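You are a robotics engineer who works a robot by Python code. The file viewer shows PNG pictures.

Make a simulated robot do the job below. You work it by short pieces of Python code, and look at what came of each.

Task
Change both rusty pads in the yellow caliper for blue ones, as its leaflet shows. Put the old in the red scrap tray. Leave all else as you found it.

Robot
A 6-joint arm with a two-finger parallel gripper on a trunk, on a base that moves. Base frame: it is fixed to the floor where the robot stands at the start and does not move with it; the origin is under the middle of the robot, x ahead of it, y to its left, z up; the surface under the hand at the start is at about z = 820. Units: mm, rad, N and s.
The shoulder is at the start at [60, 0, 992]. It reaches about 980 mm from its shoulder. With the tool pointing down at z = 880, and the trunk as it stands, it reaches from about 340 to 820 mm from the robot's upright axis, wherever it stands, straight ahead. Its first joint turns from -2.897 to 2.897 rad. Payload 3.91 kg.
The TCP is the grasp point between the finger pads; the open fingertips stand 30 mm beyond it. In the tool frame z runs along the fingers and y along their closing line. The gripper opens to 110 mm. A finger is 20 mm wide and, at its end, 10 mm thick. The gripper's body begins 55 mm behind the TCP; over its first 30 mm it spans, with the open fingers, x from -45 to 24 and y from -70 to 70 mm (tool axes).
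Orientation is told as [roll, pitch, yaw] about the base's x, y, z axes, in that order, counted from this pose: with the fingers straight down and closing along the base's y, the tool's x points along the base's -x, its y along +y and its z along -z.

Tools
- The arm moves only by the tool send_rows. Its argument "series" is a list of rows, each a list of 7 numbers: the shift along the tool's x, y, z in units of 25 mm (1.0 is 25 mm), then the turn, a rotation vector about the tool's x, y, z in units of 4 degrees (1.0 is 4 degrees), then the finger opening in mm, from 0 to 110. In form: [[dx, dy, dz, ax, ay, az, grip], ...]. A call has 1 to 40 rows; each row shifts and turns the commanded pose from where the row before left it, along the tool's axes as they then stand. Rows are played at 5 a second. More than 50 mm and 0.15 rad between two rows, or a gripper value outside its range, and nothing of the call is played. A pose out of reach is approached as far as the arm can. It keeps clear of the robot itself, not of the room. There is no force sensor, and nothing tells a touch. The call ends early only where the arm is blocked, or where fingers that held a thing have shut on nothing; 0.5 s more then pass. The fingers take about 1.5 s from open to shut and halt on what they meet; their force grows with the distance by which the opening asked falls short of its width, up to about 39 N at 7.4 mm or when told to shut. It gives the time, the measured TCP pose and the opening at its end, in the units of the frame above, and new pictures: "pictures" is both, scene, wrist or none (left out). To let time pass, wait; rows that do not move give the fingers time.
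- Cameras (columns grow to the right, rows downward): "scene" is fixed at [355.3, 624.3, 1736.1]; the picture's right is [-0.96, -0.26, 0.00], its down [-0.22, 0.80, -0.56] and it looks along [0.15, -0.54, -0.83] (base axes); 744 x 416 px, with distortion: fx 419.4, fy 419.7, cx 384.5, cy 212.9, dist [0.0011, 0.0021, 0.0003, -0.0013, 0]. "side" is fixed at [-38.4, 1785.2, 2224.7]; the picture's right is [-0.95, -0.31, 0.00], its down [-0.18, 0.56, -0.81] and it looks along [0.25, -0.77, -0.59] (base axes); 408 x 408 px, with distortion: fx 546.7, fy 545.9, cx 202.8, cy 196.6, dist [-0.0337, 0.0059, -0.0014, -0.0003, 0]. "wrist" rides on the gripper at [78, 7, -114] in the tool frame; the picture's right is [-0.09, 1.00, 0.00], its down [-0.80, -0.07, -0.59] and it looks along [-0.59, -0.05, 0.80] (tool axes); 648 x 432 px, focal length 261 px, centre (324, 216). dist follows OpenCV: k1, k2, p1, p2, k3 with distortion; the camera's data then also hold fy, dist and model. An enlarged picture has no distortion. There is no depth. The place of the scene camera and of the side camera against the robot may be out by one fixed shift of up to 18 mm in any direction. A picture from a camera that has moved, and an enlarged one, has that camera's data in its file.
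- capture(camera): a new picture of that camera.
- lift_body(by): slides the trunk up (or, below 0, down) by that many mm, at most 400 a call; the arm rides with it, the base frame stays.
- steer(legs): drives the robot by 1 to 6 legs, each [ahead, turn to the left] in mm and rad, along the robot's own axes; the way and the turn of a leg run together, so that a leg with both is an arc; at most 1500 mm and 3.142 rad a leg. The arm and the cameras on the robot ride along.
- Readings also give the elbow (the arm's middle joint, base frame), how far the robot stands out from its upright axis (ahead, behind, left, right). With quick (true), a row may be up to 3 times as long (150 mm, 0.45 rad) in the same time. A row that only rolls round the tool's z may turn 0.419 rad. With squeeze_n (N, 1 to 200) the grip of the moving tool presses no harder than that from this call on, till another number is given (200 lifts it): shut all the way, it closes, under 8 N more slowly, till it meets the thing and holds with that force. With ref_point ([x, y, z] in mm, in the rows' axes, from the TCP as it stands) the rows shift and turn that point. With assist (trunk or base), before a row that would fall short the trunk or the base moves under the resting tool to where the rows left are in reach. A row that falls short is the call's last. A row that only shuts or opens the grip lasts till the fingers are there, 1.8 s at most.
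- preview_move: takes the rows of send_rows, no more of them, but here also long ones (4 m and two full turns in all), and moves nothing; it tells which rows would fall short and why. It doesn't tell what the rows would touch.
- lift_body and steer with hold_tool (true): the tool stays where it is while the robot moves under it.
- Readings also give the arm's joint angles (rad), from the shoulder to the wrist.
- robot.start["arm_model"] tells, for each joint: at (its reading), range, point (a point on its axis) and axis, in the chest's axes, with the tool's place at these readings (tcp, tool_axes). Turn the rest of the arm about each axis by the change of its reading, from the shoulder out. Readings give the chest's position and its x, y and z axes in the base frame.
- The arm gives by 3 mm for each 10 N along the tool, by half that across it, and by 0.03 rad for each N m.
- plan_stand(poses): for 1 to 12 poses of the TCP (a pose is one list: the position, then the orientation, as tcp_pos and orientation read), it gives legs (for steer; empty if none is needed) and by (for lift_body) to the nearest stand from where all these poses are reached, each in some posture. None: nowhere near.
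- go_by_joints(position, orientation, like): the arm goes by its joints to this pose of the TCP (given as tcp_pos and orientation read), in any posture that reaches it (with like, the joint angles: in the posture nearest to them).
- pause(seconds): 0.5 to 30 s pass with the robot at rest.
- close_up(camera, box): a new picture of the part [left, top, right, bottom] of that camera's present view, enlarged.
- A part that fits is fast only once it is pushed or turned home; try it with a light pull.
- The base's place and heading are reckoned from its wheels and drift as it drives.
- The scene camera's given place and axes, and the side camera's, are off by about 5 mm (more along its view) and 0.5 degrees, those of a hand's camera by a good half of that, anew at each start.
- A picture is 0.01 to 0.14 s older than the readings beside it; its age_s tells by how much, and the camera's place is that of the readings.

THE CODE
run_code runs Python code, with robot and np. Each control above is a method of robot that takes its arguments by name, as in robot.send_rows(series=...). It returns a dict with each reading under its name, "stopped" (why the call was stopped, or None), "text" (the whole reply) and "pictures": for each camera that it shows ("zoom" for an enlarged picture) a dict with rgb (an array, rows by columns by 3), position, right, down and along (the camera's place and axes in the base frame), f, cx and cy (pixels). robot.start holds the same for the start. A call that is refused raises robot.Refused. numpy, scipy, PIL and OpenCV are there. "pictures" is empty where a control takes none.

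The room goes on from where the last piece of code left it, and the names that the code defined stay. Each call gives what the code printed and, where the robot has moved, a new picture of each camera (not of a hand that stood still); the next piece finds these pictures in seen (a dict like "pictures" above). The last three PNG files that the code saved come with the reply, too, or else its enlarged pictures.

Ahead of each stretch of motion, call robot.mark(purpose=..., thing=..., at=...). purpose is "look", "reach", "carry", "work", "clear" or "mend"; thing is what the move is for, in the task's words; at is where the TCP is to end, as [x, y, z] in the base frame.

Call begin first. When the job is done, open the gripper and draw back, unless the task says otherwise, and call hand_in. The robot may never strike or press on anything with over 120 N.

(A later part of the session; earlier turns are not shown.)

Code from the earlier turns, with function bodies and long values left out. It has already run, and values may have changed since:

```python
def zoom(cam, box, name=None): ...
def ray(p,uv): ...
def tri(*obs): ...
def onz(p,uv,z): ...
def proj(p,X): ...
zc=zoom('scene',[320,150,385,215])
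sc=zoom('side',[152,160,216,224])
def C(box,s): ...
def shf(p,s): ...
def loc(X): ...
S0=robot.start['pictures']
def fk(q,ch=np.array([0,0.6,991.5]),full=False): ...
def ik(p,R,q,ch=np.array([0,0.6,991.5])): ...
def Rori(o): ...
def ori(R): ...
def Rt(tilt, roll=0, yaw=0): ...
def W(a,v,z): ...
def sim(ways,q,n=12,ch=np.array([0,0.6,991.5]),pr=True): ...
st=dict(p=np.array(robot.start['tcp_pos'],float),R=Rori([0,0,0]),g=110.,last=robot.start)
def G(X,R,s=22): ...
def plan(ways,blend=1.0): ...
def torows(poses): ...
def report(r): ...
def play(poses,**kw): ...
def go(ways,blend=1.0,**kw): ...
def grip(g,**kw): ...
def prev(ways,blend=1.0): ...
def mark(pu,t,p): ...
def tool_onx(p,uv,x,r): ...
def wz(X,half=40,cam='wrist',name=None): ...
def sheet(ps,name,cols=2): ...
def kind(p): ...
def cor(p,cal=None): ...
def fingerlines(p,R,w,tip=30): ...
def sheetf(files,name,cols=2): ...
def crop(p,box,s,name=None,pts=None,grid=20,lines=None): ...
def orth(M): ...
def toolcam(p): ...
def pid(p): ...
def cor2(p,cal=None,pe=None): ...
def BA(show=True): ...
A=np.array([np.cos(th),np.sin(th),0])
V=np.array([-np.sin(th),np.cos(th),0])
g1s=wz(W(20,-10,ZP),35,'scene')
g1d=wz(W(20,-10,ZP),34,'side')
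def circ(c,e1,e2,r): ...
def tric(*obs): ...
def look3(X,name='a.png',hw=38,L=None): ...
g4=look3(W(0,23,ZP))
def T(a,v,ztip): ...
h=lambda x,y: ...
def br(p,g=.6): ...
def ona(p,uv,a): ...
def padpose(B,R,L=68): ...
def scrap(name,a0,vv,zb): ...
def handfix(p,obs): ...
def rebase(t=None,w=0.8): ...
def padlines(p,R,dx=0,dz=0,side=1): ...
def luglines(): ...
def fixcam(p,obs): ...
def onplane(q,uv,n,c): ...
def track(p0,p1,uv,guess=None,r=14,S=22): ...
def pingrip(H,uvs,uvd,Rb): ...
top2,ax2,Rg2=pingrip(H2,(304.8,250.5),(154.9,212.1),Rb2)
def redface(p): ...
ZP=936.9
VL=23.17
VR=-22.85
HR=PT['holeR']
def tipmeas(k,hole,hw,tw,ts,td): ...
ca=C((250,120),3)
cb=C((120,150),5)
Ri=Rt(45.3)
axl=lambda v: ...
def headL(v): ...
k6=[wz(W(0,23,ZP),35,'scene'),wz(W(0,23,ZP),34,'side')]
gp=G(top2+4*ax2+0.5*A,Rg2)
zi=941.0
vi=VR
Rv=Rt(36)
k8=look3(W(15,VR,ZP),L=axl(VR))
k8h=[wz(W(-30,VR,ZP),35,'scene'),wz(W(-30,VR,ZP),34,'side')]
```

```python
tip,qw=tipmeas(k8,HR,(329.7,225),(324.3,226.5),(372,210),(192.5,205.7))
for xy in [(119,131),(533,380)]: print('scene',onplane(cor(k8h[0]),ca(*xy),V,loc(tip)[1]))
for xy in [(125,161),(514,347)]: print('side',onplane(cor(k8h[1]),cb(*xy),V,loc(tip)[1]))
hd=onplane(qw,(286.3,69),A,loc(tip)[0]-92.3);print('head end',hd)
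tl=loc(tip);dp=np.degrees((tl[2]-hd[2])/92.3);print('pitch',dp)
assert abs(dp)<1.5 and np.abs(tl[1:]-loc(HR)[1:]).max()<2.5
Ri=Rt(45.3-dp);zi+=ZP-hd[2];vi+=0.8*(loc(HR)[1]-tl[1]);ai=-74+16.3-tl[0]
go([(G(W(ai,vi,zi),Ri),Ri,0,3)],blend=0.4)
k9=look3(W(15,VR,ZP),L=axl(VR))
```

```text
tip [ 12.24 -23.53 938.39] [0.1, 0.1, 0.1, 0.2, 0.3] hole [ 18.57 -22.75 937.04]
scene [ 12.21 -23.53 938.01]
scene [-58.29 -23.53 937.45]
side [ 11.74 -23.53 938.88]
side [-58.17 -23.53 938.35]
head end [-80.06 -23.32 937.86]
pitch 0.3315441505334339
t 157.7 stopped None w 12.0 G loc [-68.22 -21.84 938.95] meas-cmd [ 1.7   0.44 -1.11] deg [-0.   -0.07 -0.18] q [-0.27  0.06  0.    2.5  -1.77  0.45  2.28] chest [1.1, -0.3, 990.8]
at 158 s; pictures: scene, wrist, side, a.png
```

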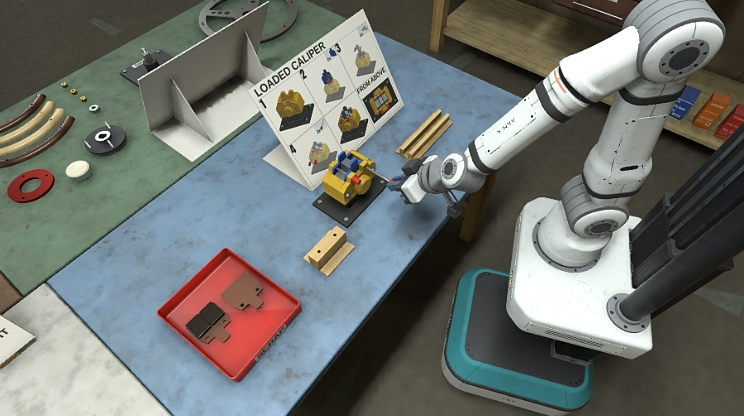

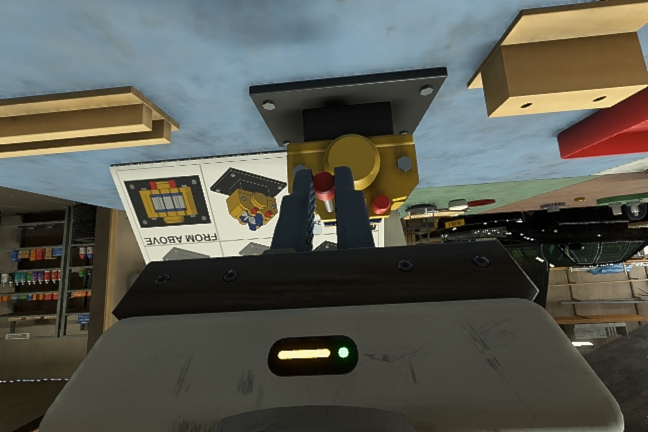

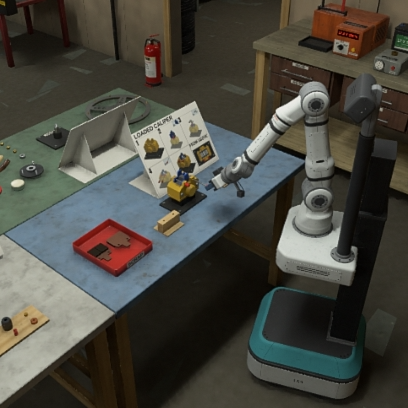

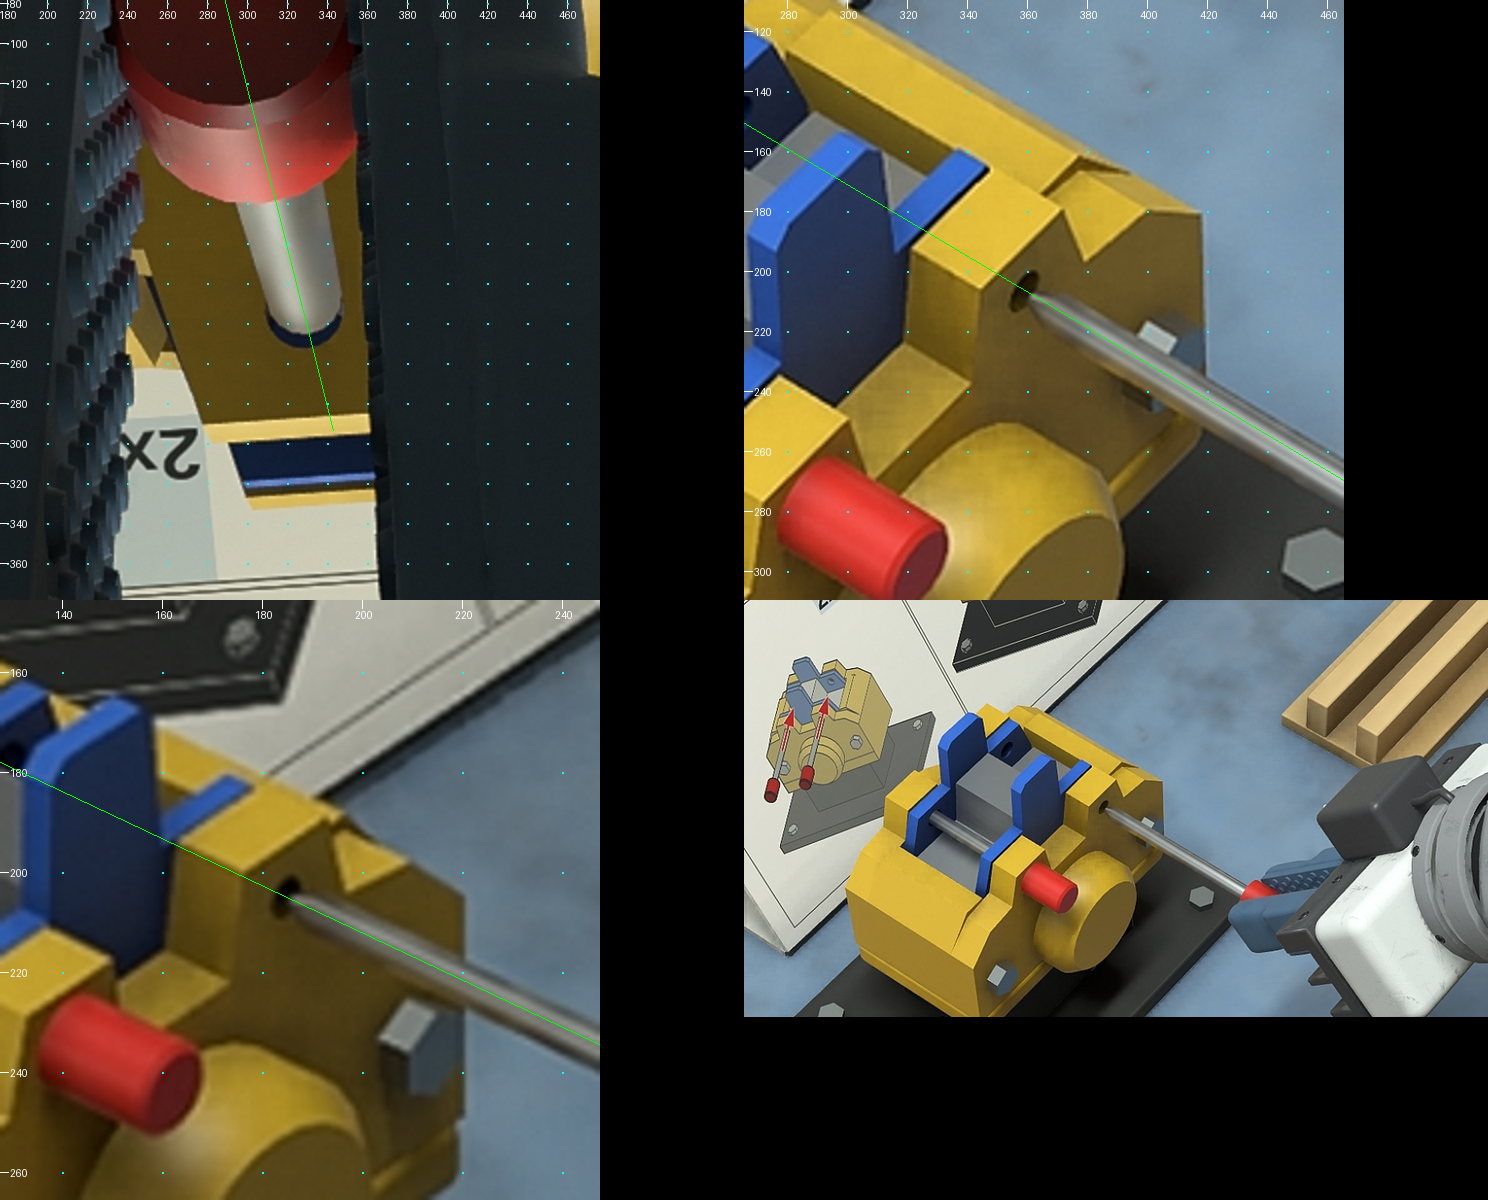

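```python
mark('work','right pad pin',G(W(5,vi,zi),Ri))
go([(G(W(-46,vi,zi),Ri),Ri,0,3.5),(G(W(-21,vi,zi),Ri),Ri,0,6)])
k10=look3(W(50,VR,ZP),'c.png',L=axl(VR))
lag=(np.array(st['last']['tcp_pos'])-st['p'])@A;assert lag>-6,lag
go([(G(W(0,vi,zi),Ri),Ri,0,4),(G(W(11,vi,zi),Ri),Ri,0,2.5)])
k11=look3(W(30,VR,ZP))
k11b=[wz(W(20,-10,936.8),35,'scene'),wz(W(20,-10,936.8),34,'side')]
sheet([crop(k11b[0],(290,140,410,260),5),crop(g1s,(290,140,410,260),5),crop(k11b[1],(165,165,245,245),7),crop(g1d,(165,165,245,245),7)],'b.png')
```

```text
t 160.9 stopped None w 11.9 G loc [-24.26 -22.79 940.32] meas-cmd [-3.25 -0.61  0.29] deg [0.08 0.05 0.07] q [-0.18  0.14  0.    2.4  -1.8   0.4   2.24] chest [-0.5, 0.7, 991.4]
t 163.3 stopped None w 11.9 G loc [  5.73 -22.76 939.82] meas-cmd [-5.26 -0.54 -0.21] deg [ 0.    0.05 -0.01] q [-0.14  0.19  0.    2.33 -1.79  0.37  2.19] chest [-0.7, -0.0, 992.0]
at 163 s; pictures: scene, wrist, side, c.png, a.png, b.png
```

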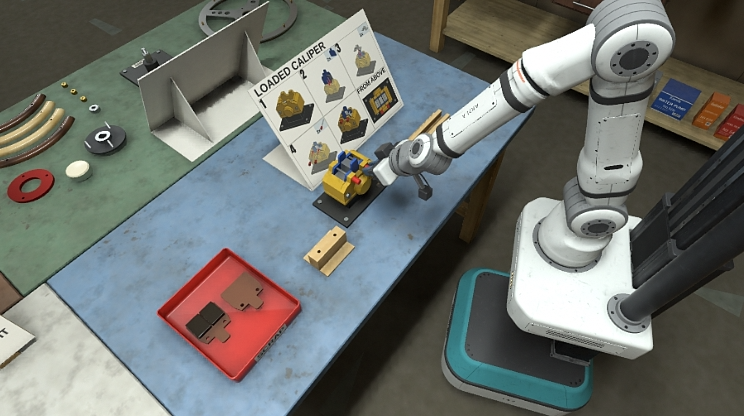

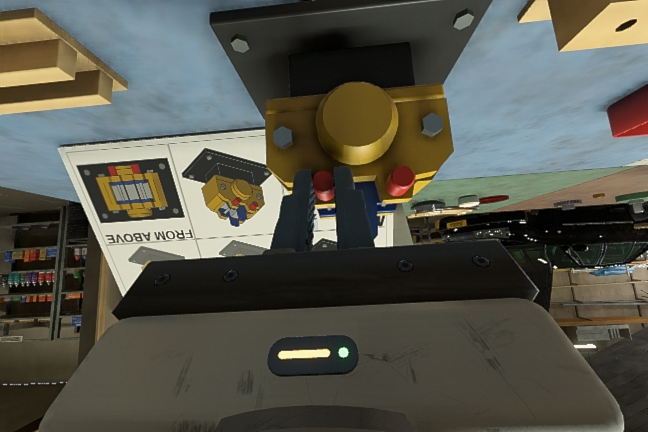

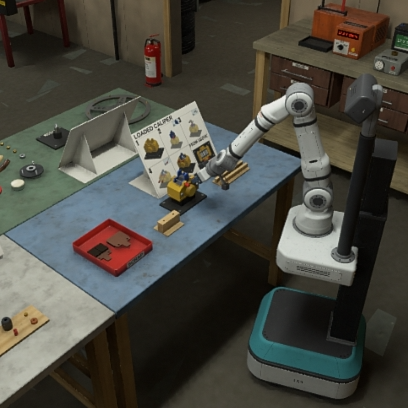

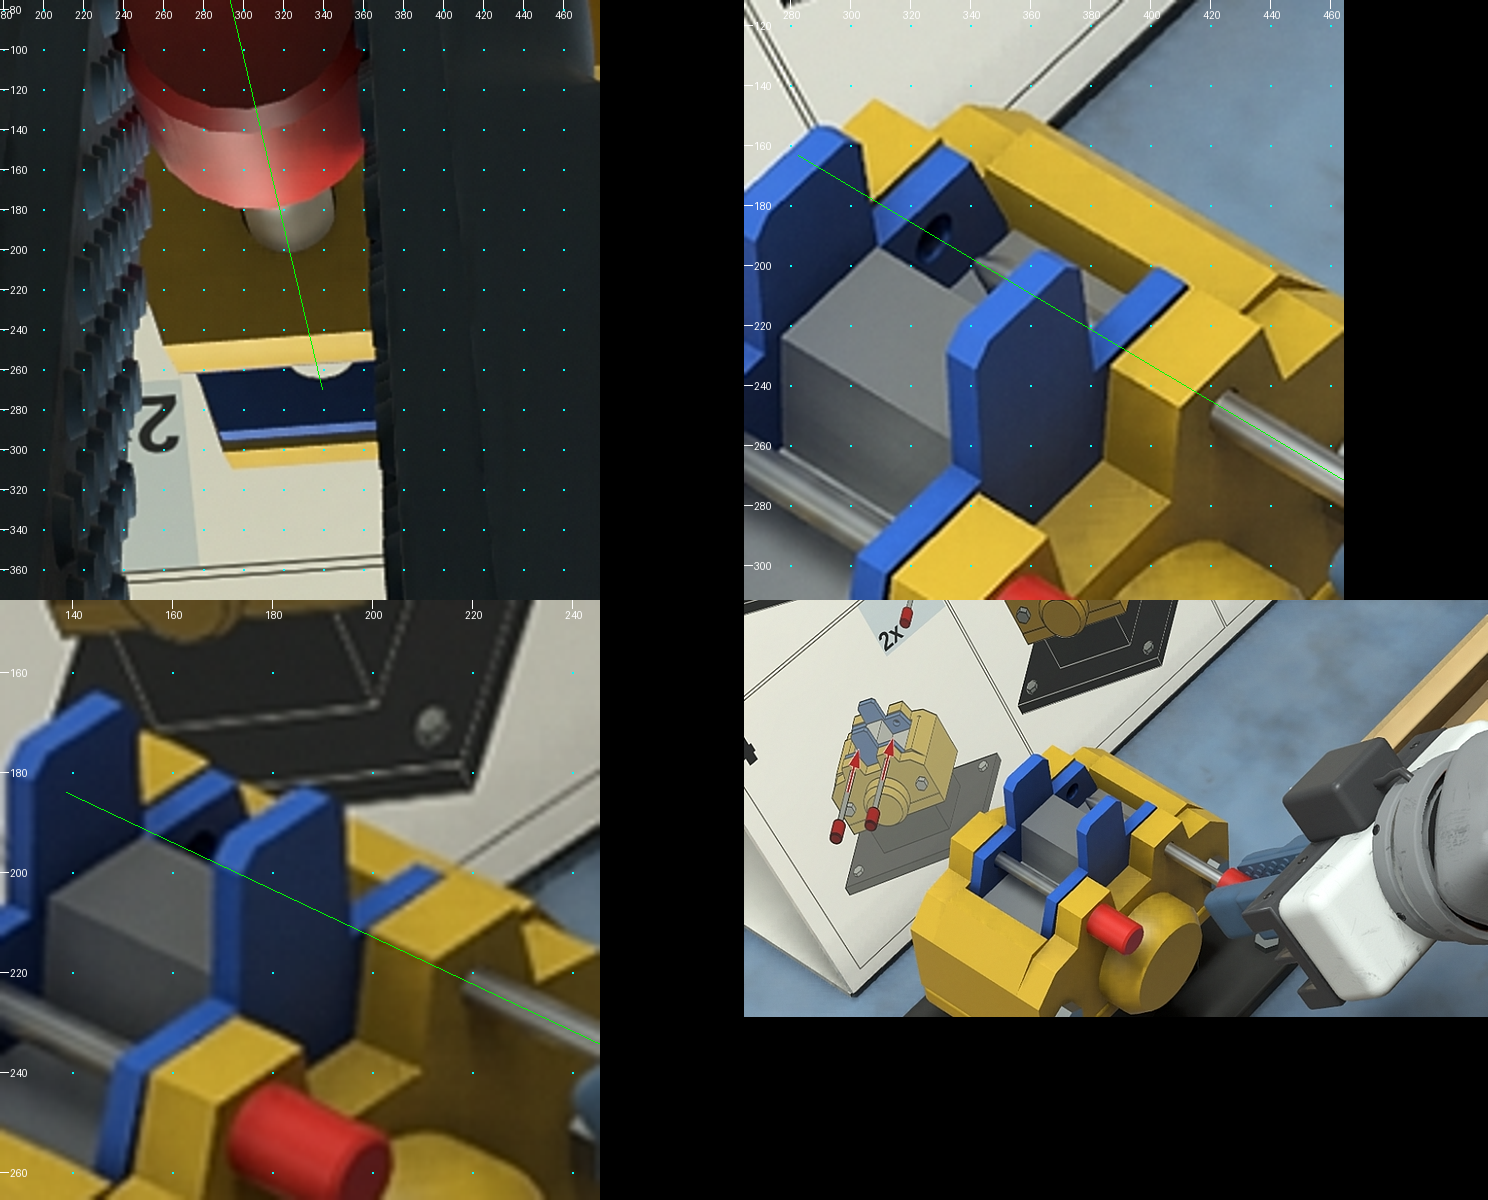

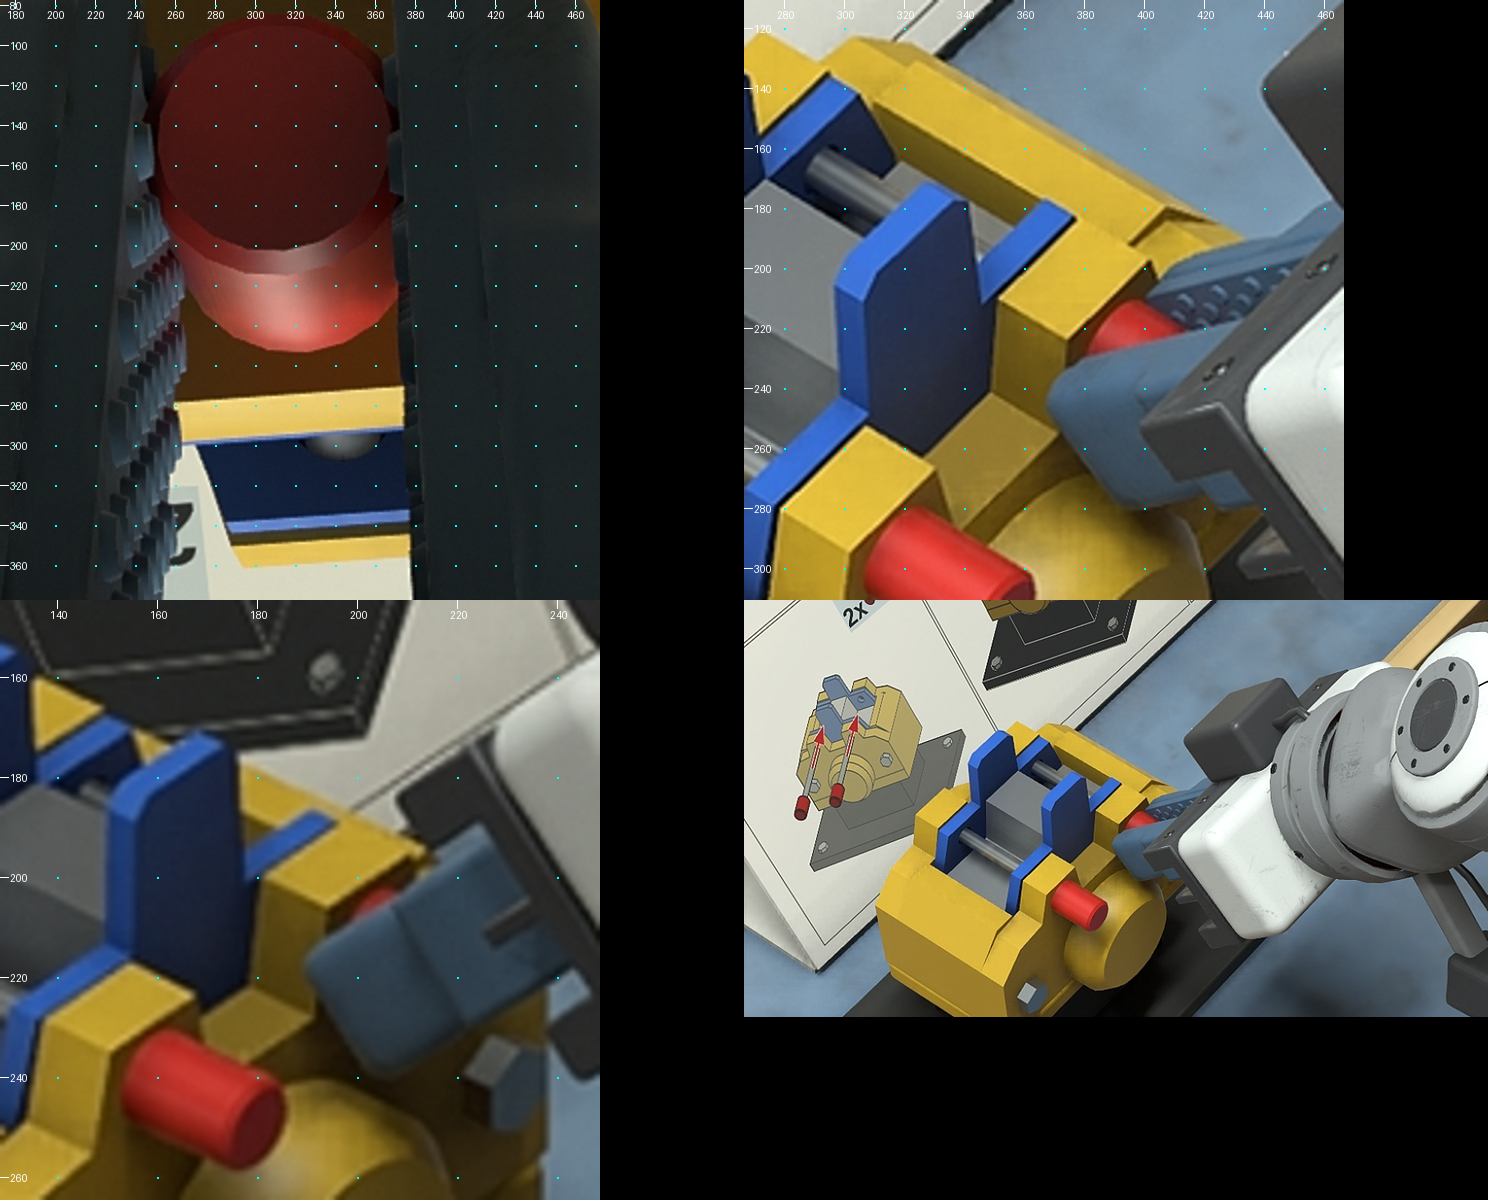

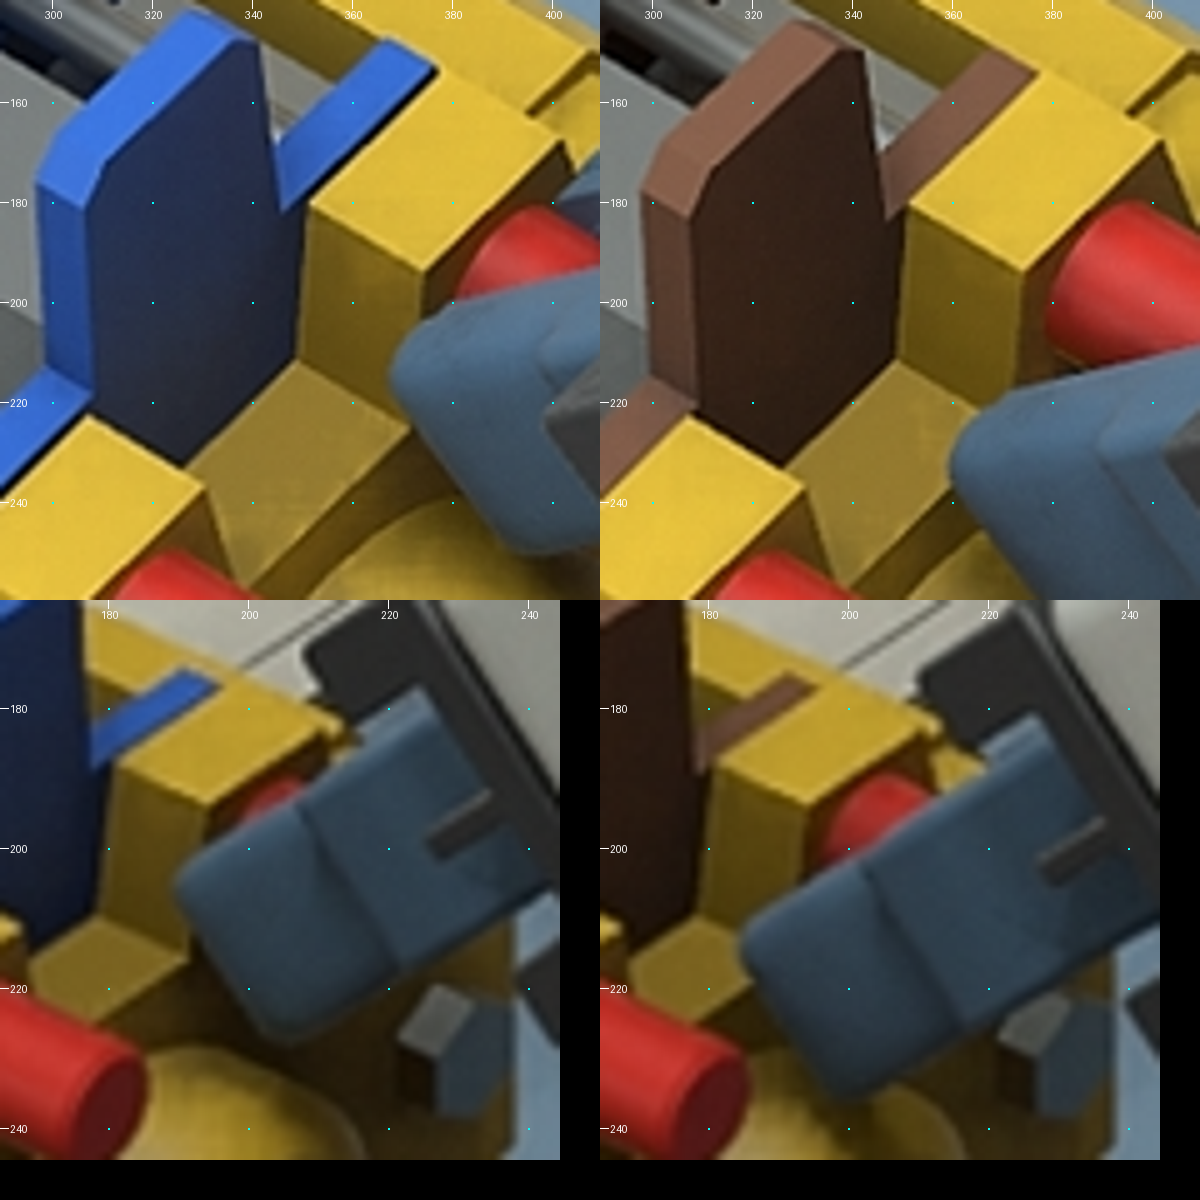

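```python
mark('work','right pad pin',G(W(3.3,vi,938.5),Ri))
play([(G(W(6.5,vi,zi),Ri),Ri,0),(G(W(6.5,vi,zi),Ri),Ri,19)])
zi=938.5
go([(G(W(2.3,vi,zi),Ri),Ri,19,4)],blend=0.4)
grip(0)
go([(G(W(9,vi,zi),Ri),Ri,0,2.5)],blend=0.5)
def cmpR(name):
    k=[wz(W(20,-10,936.8),35,'scene'),wz(W(20,-10,936.8),34,'side')]
    sheet([crop(k[0],(350,150,420,220),8),crop(g1s,(350,150,420,220),8),crop(k[1],(175,170,225,220),11),crop(g1d,(175,170,225,220),11)],name)
cmpR('a.png')
```

```text
t 164.0 stopped None w 18.8 G loc [  5.63 -22.6  939.99] meas-cmd [-0.83 -0.35 -0.01] deg [-0.04  0.16 -0.05] q [-0.14  0.18  0.    2.33 -1.78  0.37  2.19] chest [-1.0, -1.2, 990.8]
t 164.7 stopped None w 19.0 G loc [  4.23 -20.69 936.21] meas-cmd [ 1.96  1.57 -2.26] deg [ 0.    0.11 -0.12] q [-0.15  0.19  0.    2.33 -1.8   0.38  2.21] chest [-0.6, -1.2, 990.8]
t 165.5 stopped None w 12.3 G loc [  2.67 -22.52 938.09] meas-cmd [ 0.42 -0.23 -0.36] deg [-0.08  0.16 -0.15] q [-0.15  0.18  0.    2.33 -1.79  0.38  2.2 ] chest [-0.4, -0.2, 991.6]
t 166.4 stopped None w 12.0 G loc [  3.64 -22.81 937.  ] meas-cmd [-5.22 -0.46 -1.36] deg [-0.12  0.51 -0.36] q [-0.14  0.19  0.    2.33 -1.78  0.37  2.18] chest [0.5, -0.8, 991.8]
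at 166 s; pictures: scene, wrist, side, a.png
```

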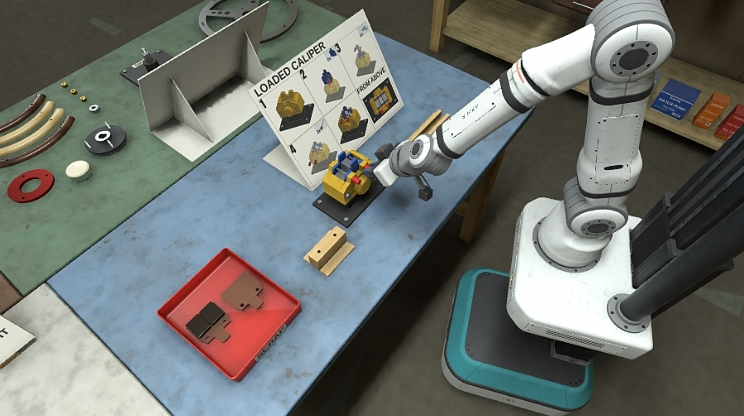

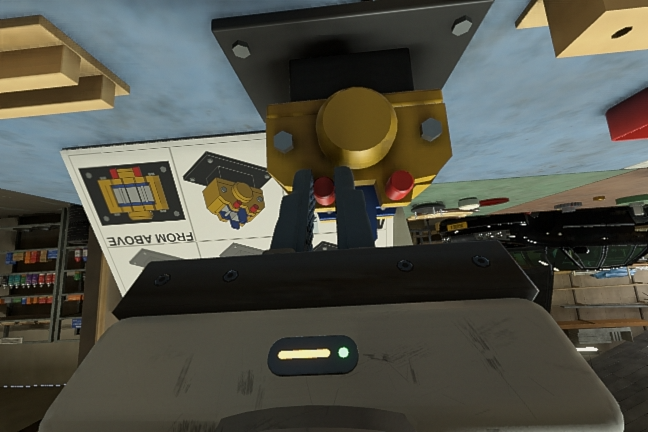

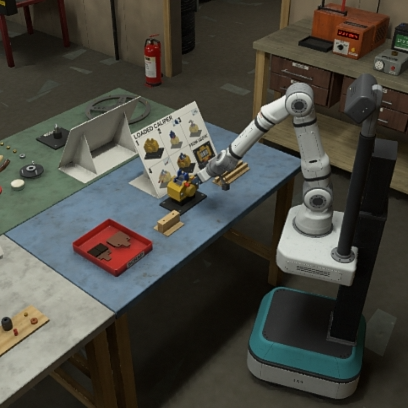

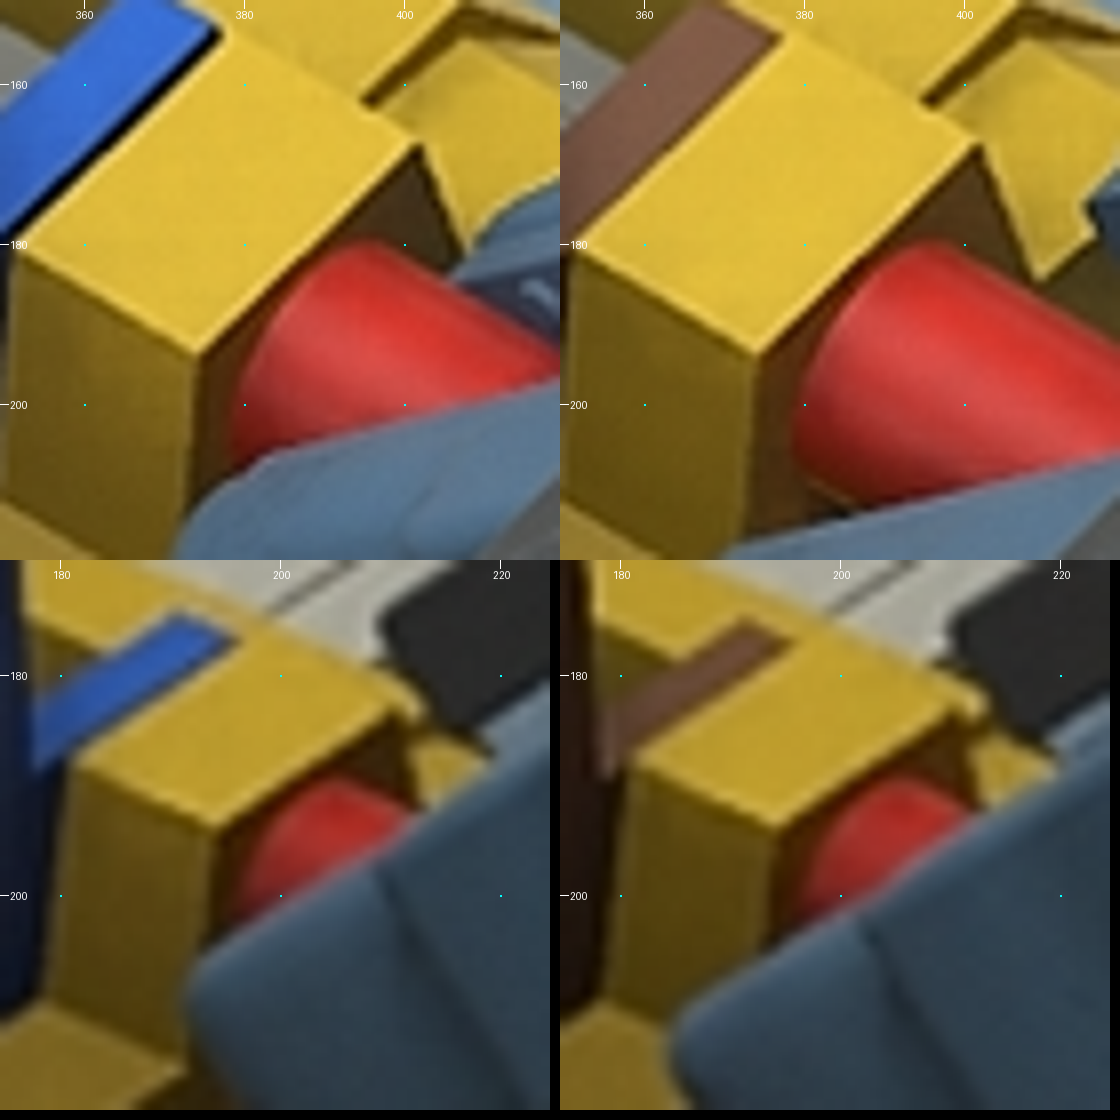

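```python
go([(G(W(1.4,vi,zi),Ri),Ri,0,3)],blend=0.5)
cmpR('a.png')
```

```text
t 167.5 stopped None w 12.2 G loc [  3.52 -22.73 936.61] meas-cmd [ 2.15 -0.44 -1.86] deg [-0.04  0.11 -0.22] q [-0.15  0.18  0.    2.34 -1.81  0.38  2.21] chest [1.6, -1.3, 990.6]
at 168 s; pictures: scene, wrist, side, a.png
```

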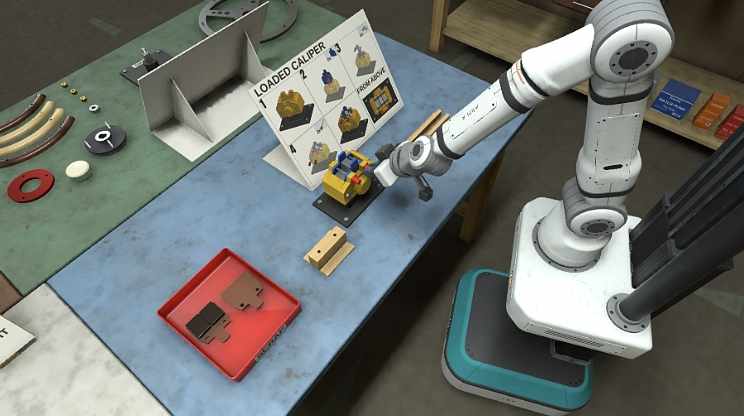

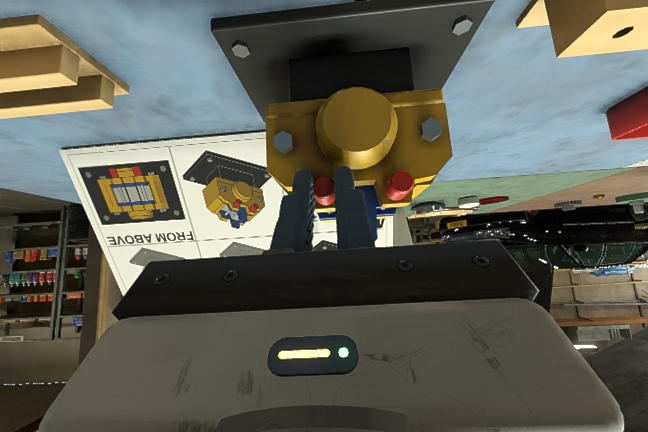

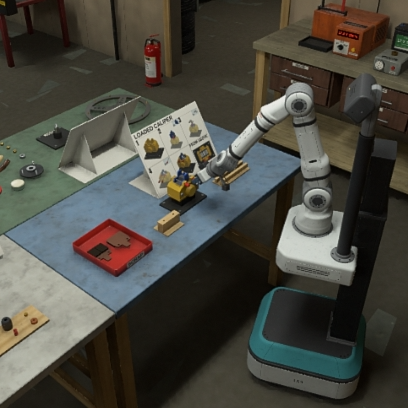

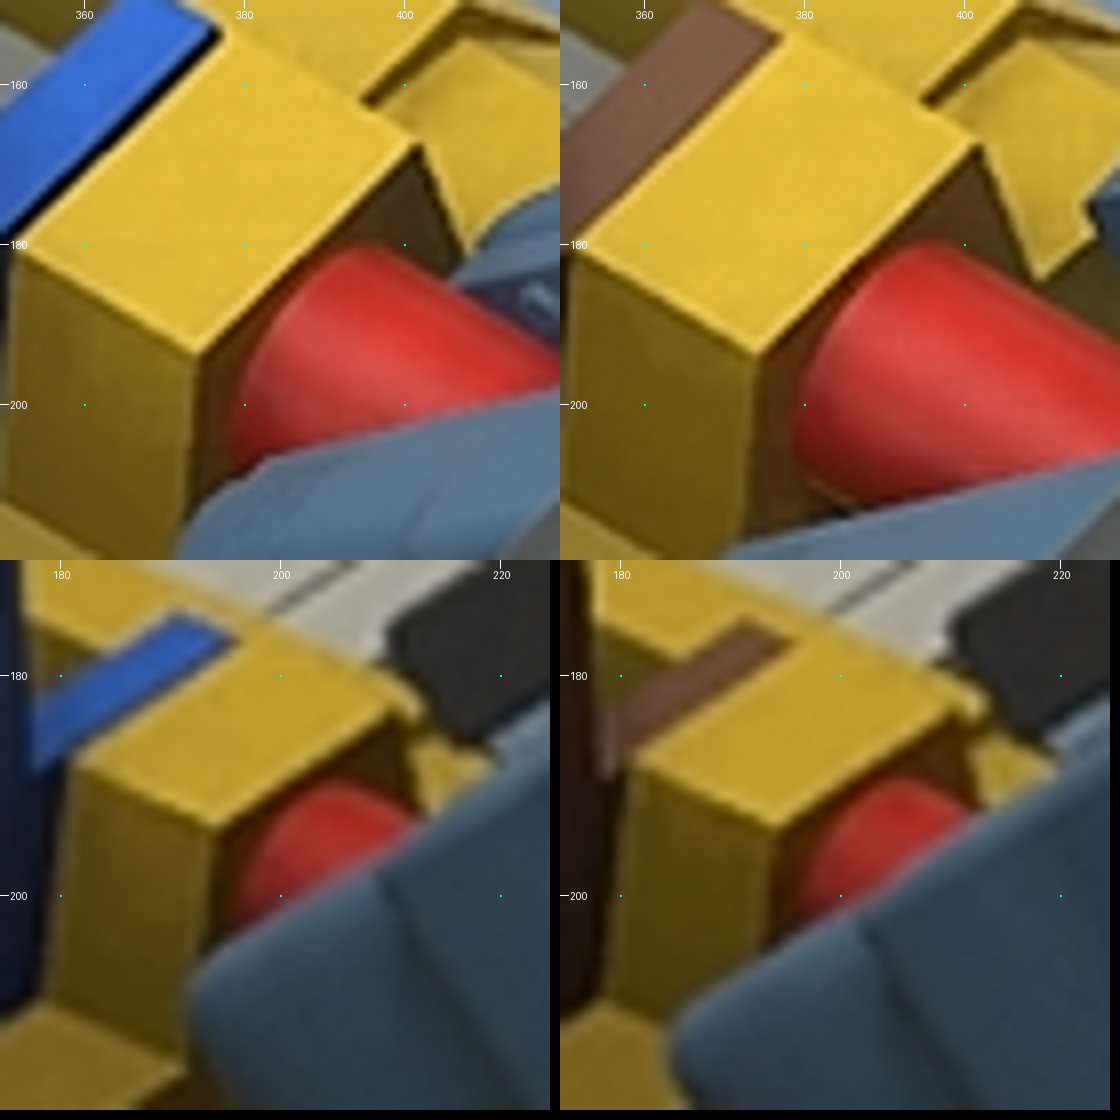

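```python
Re=Rt(25);pe=G(W(-75,vi,1060),Re)
mark('clear','right pad pin',pe)
grip(27)
go([(G(W(-25,vi,zi+24),Ri),Ri,27,12),(pe,Re,80,25)])
e1=zoom('scene',[320,150,385,215]);e2=zoom('side',[152,160,216,224])
sheet([crop(e1,(200,0,560,300),2,grid=0),crop(zc,(200,0,560,300),2,grid=0),crop(e2,(80,50,320,250),3,grid=0),crop(sc,(80,50,320,250),3,grid=0)],'a.png')
e3=wz(W(45,0,925),55,name='b.png')
sheet([robot.capture(camera='scene')['pictures']['scene'],S0['scene']],'c.png',cols=1)
```

```text
t 168.3 stopped None w 27.0 G loc [  1.47 -22.19 935.88] meas-cmd [ 0.13  0.05 -2.56] deg [-0.08  0.22  0.03] q [-0.15  0.18  0.    2.34 -1.8   0.38  2.21] chest [1.2, -1.1, 990.6]
t 170.8 stopped None w 79.9 G loc [ -76.29  -22.28 1059.9 ] meas-cmd [-1.36  0.02 -0.14] deg [-0.1  -0.21 -0.23] q [-0.17 -0.11  0.    2.13 -0.33  0.77  0.75] chest [-0.8, -0.5, 991.4]
at 171 s; pictures: scene, wrist, side, a.png, b.png, c.png
```

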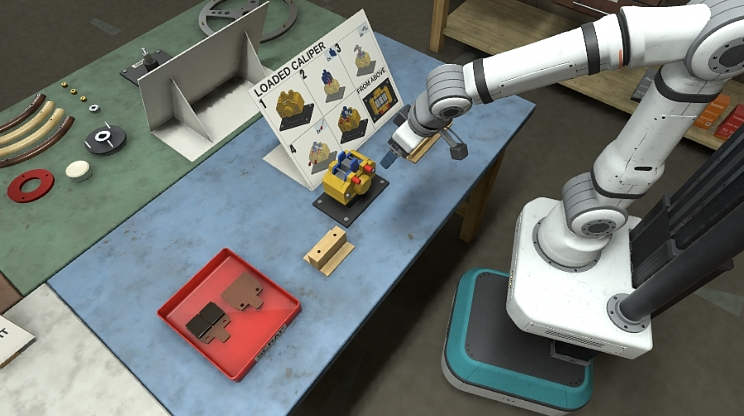

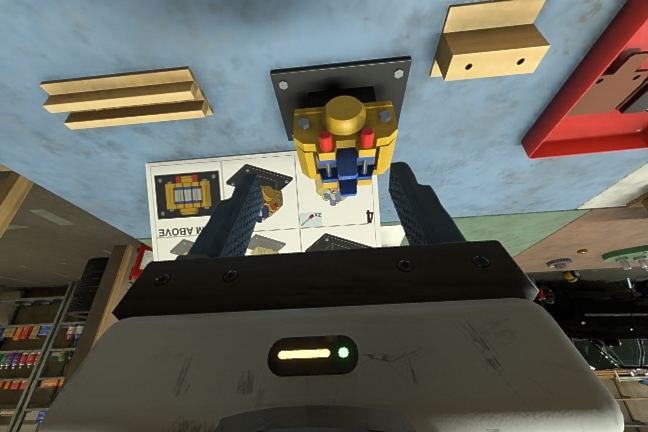

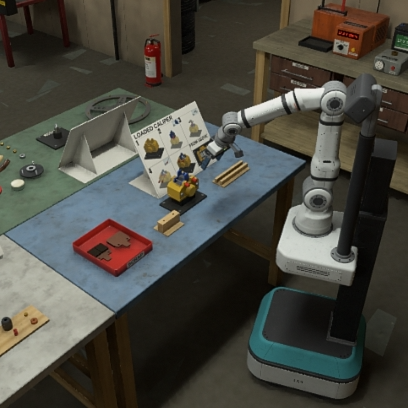

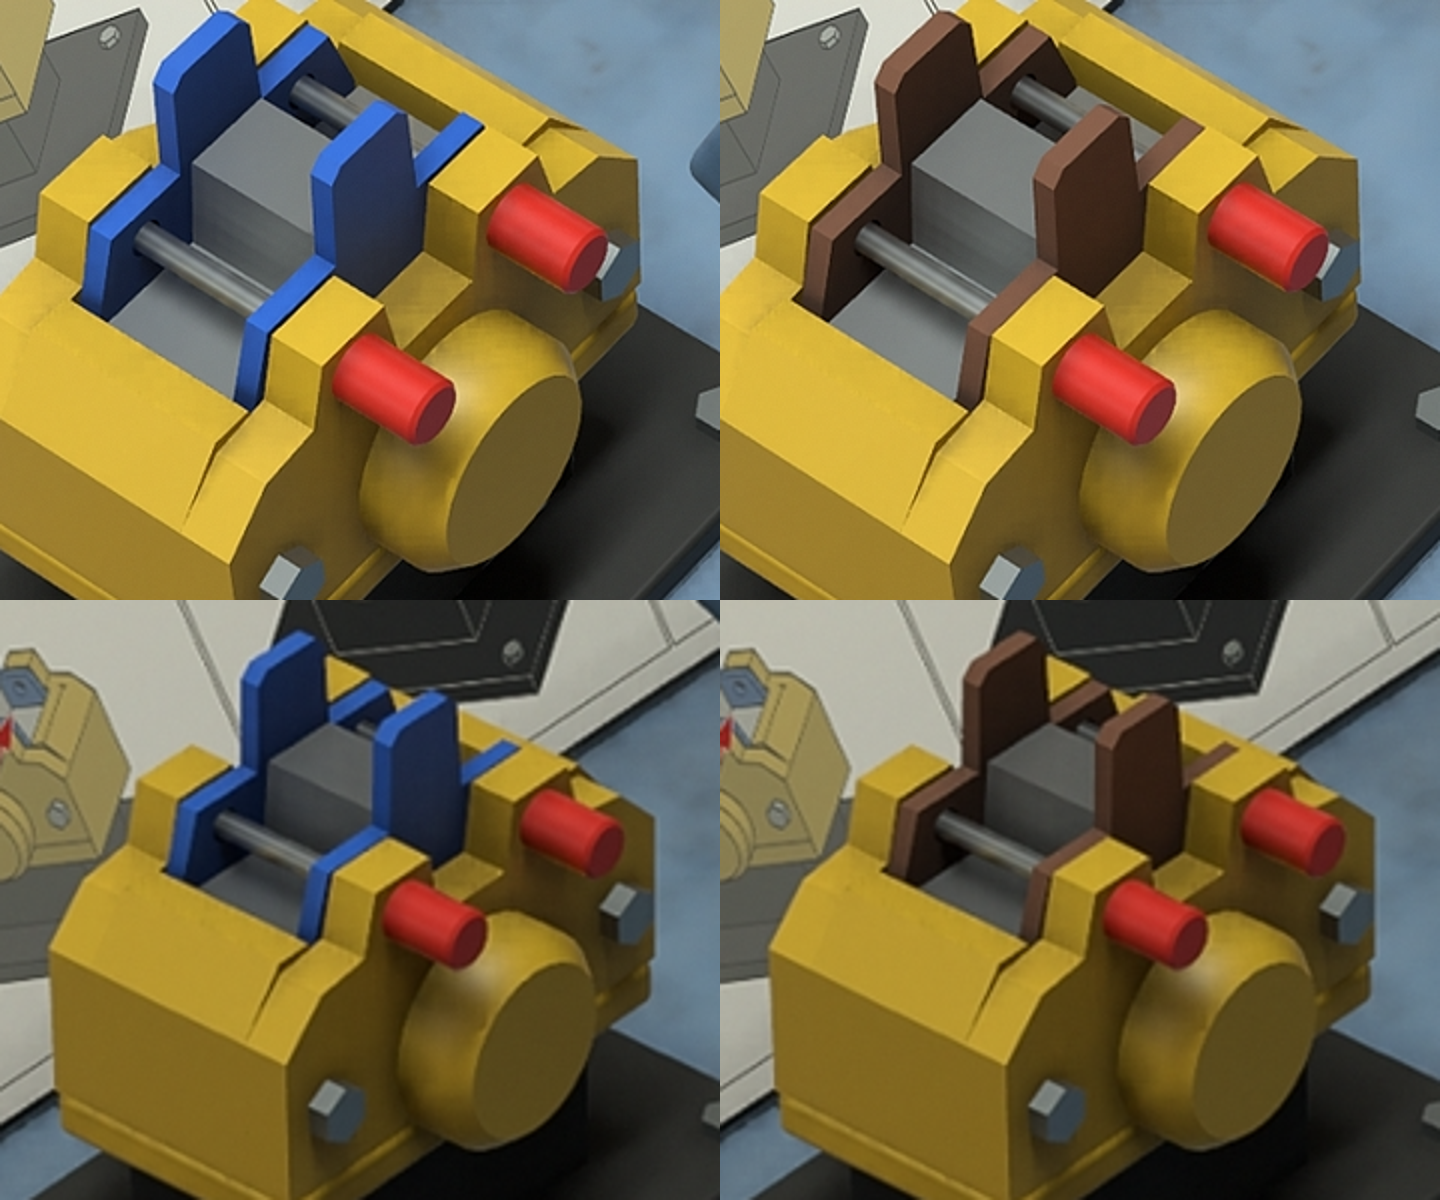

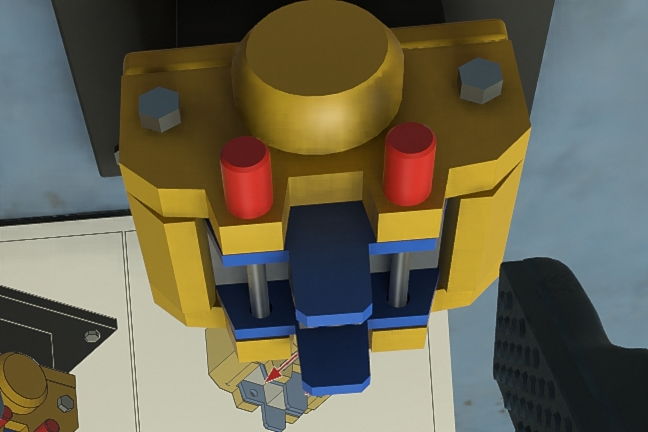

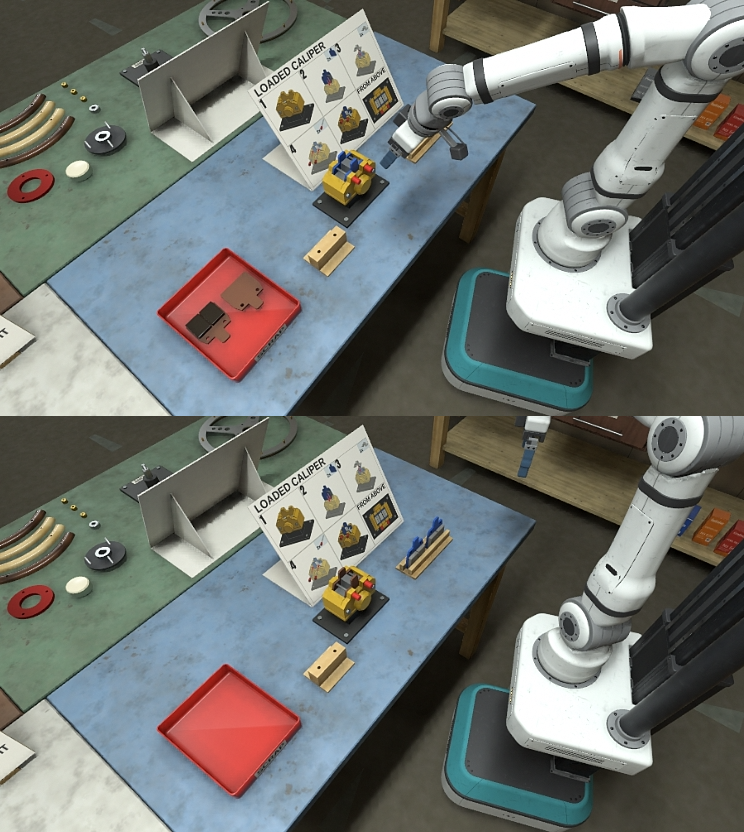

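Request:
hand_in()

```text
Handed in.
```

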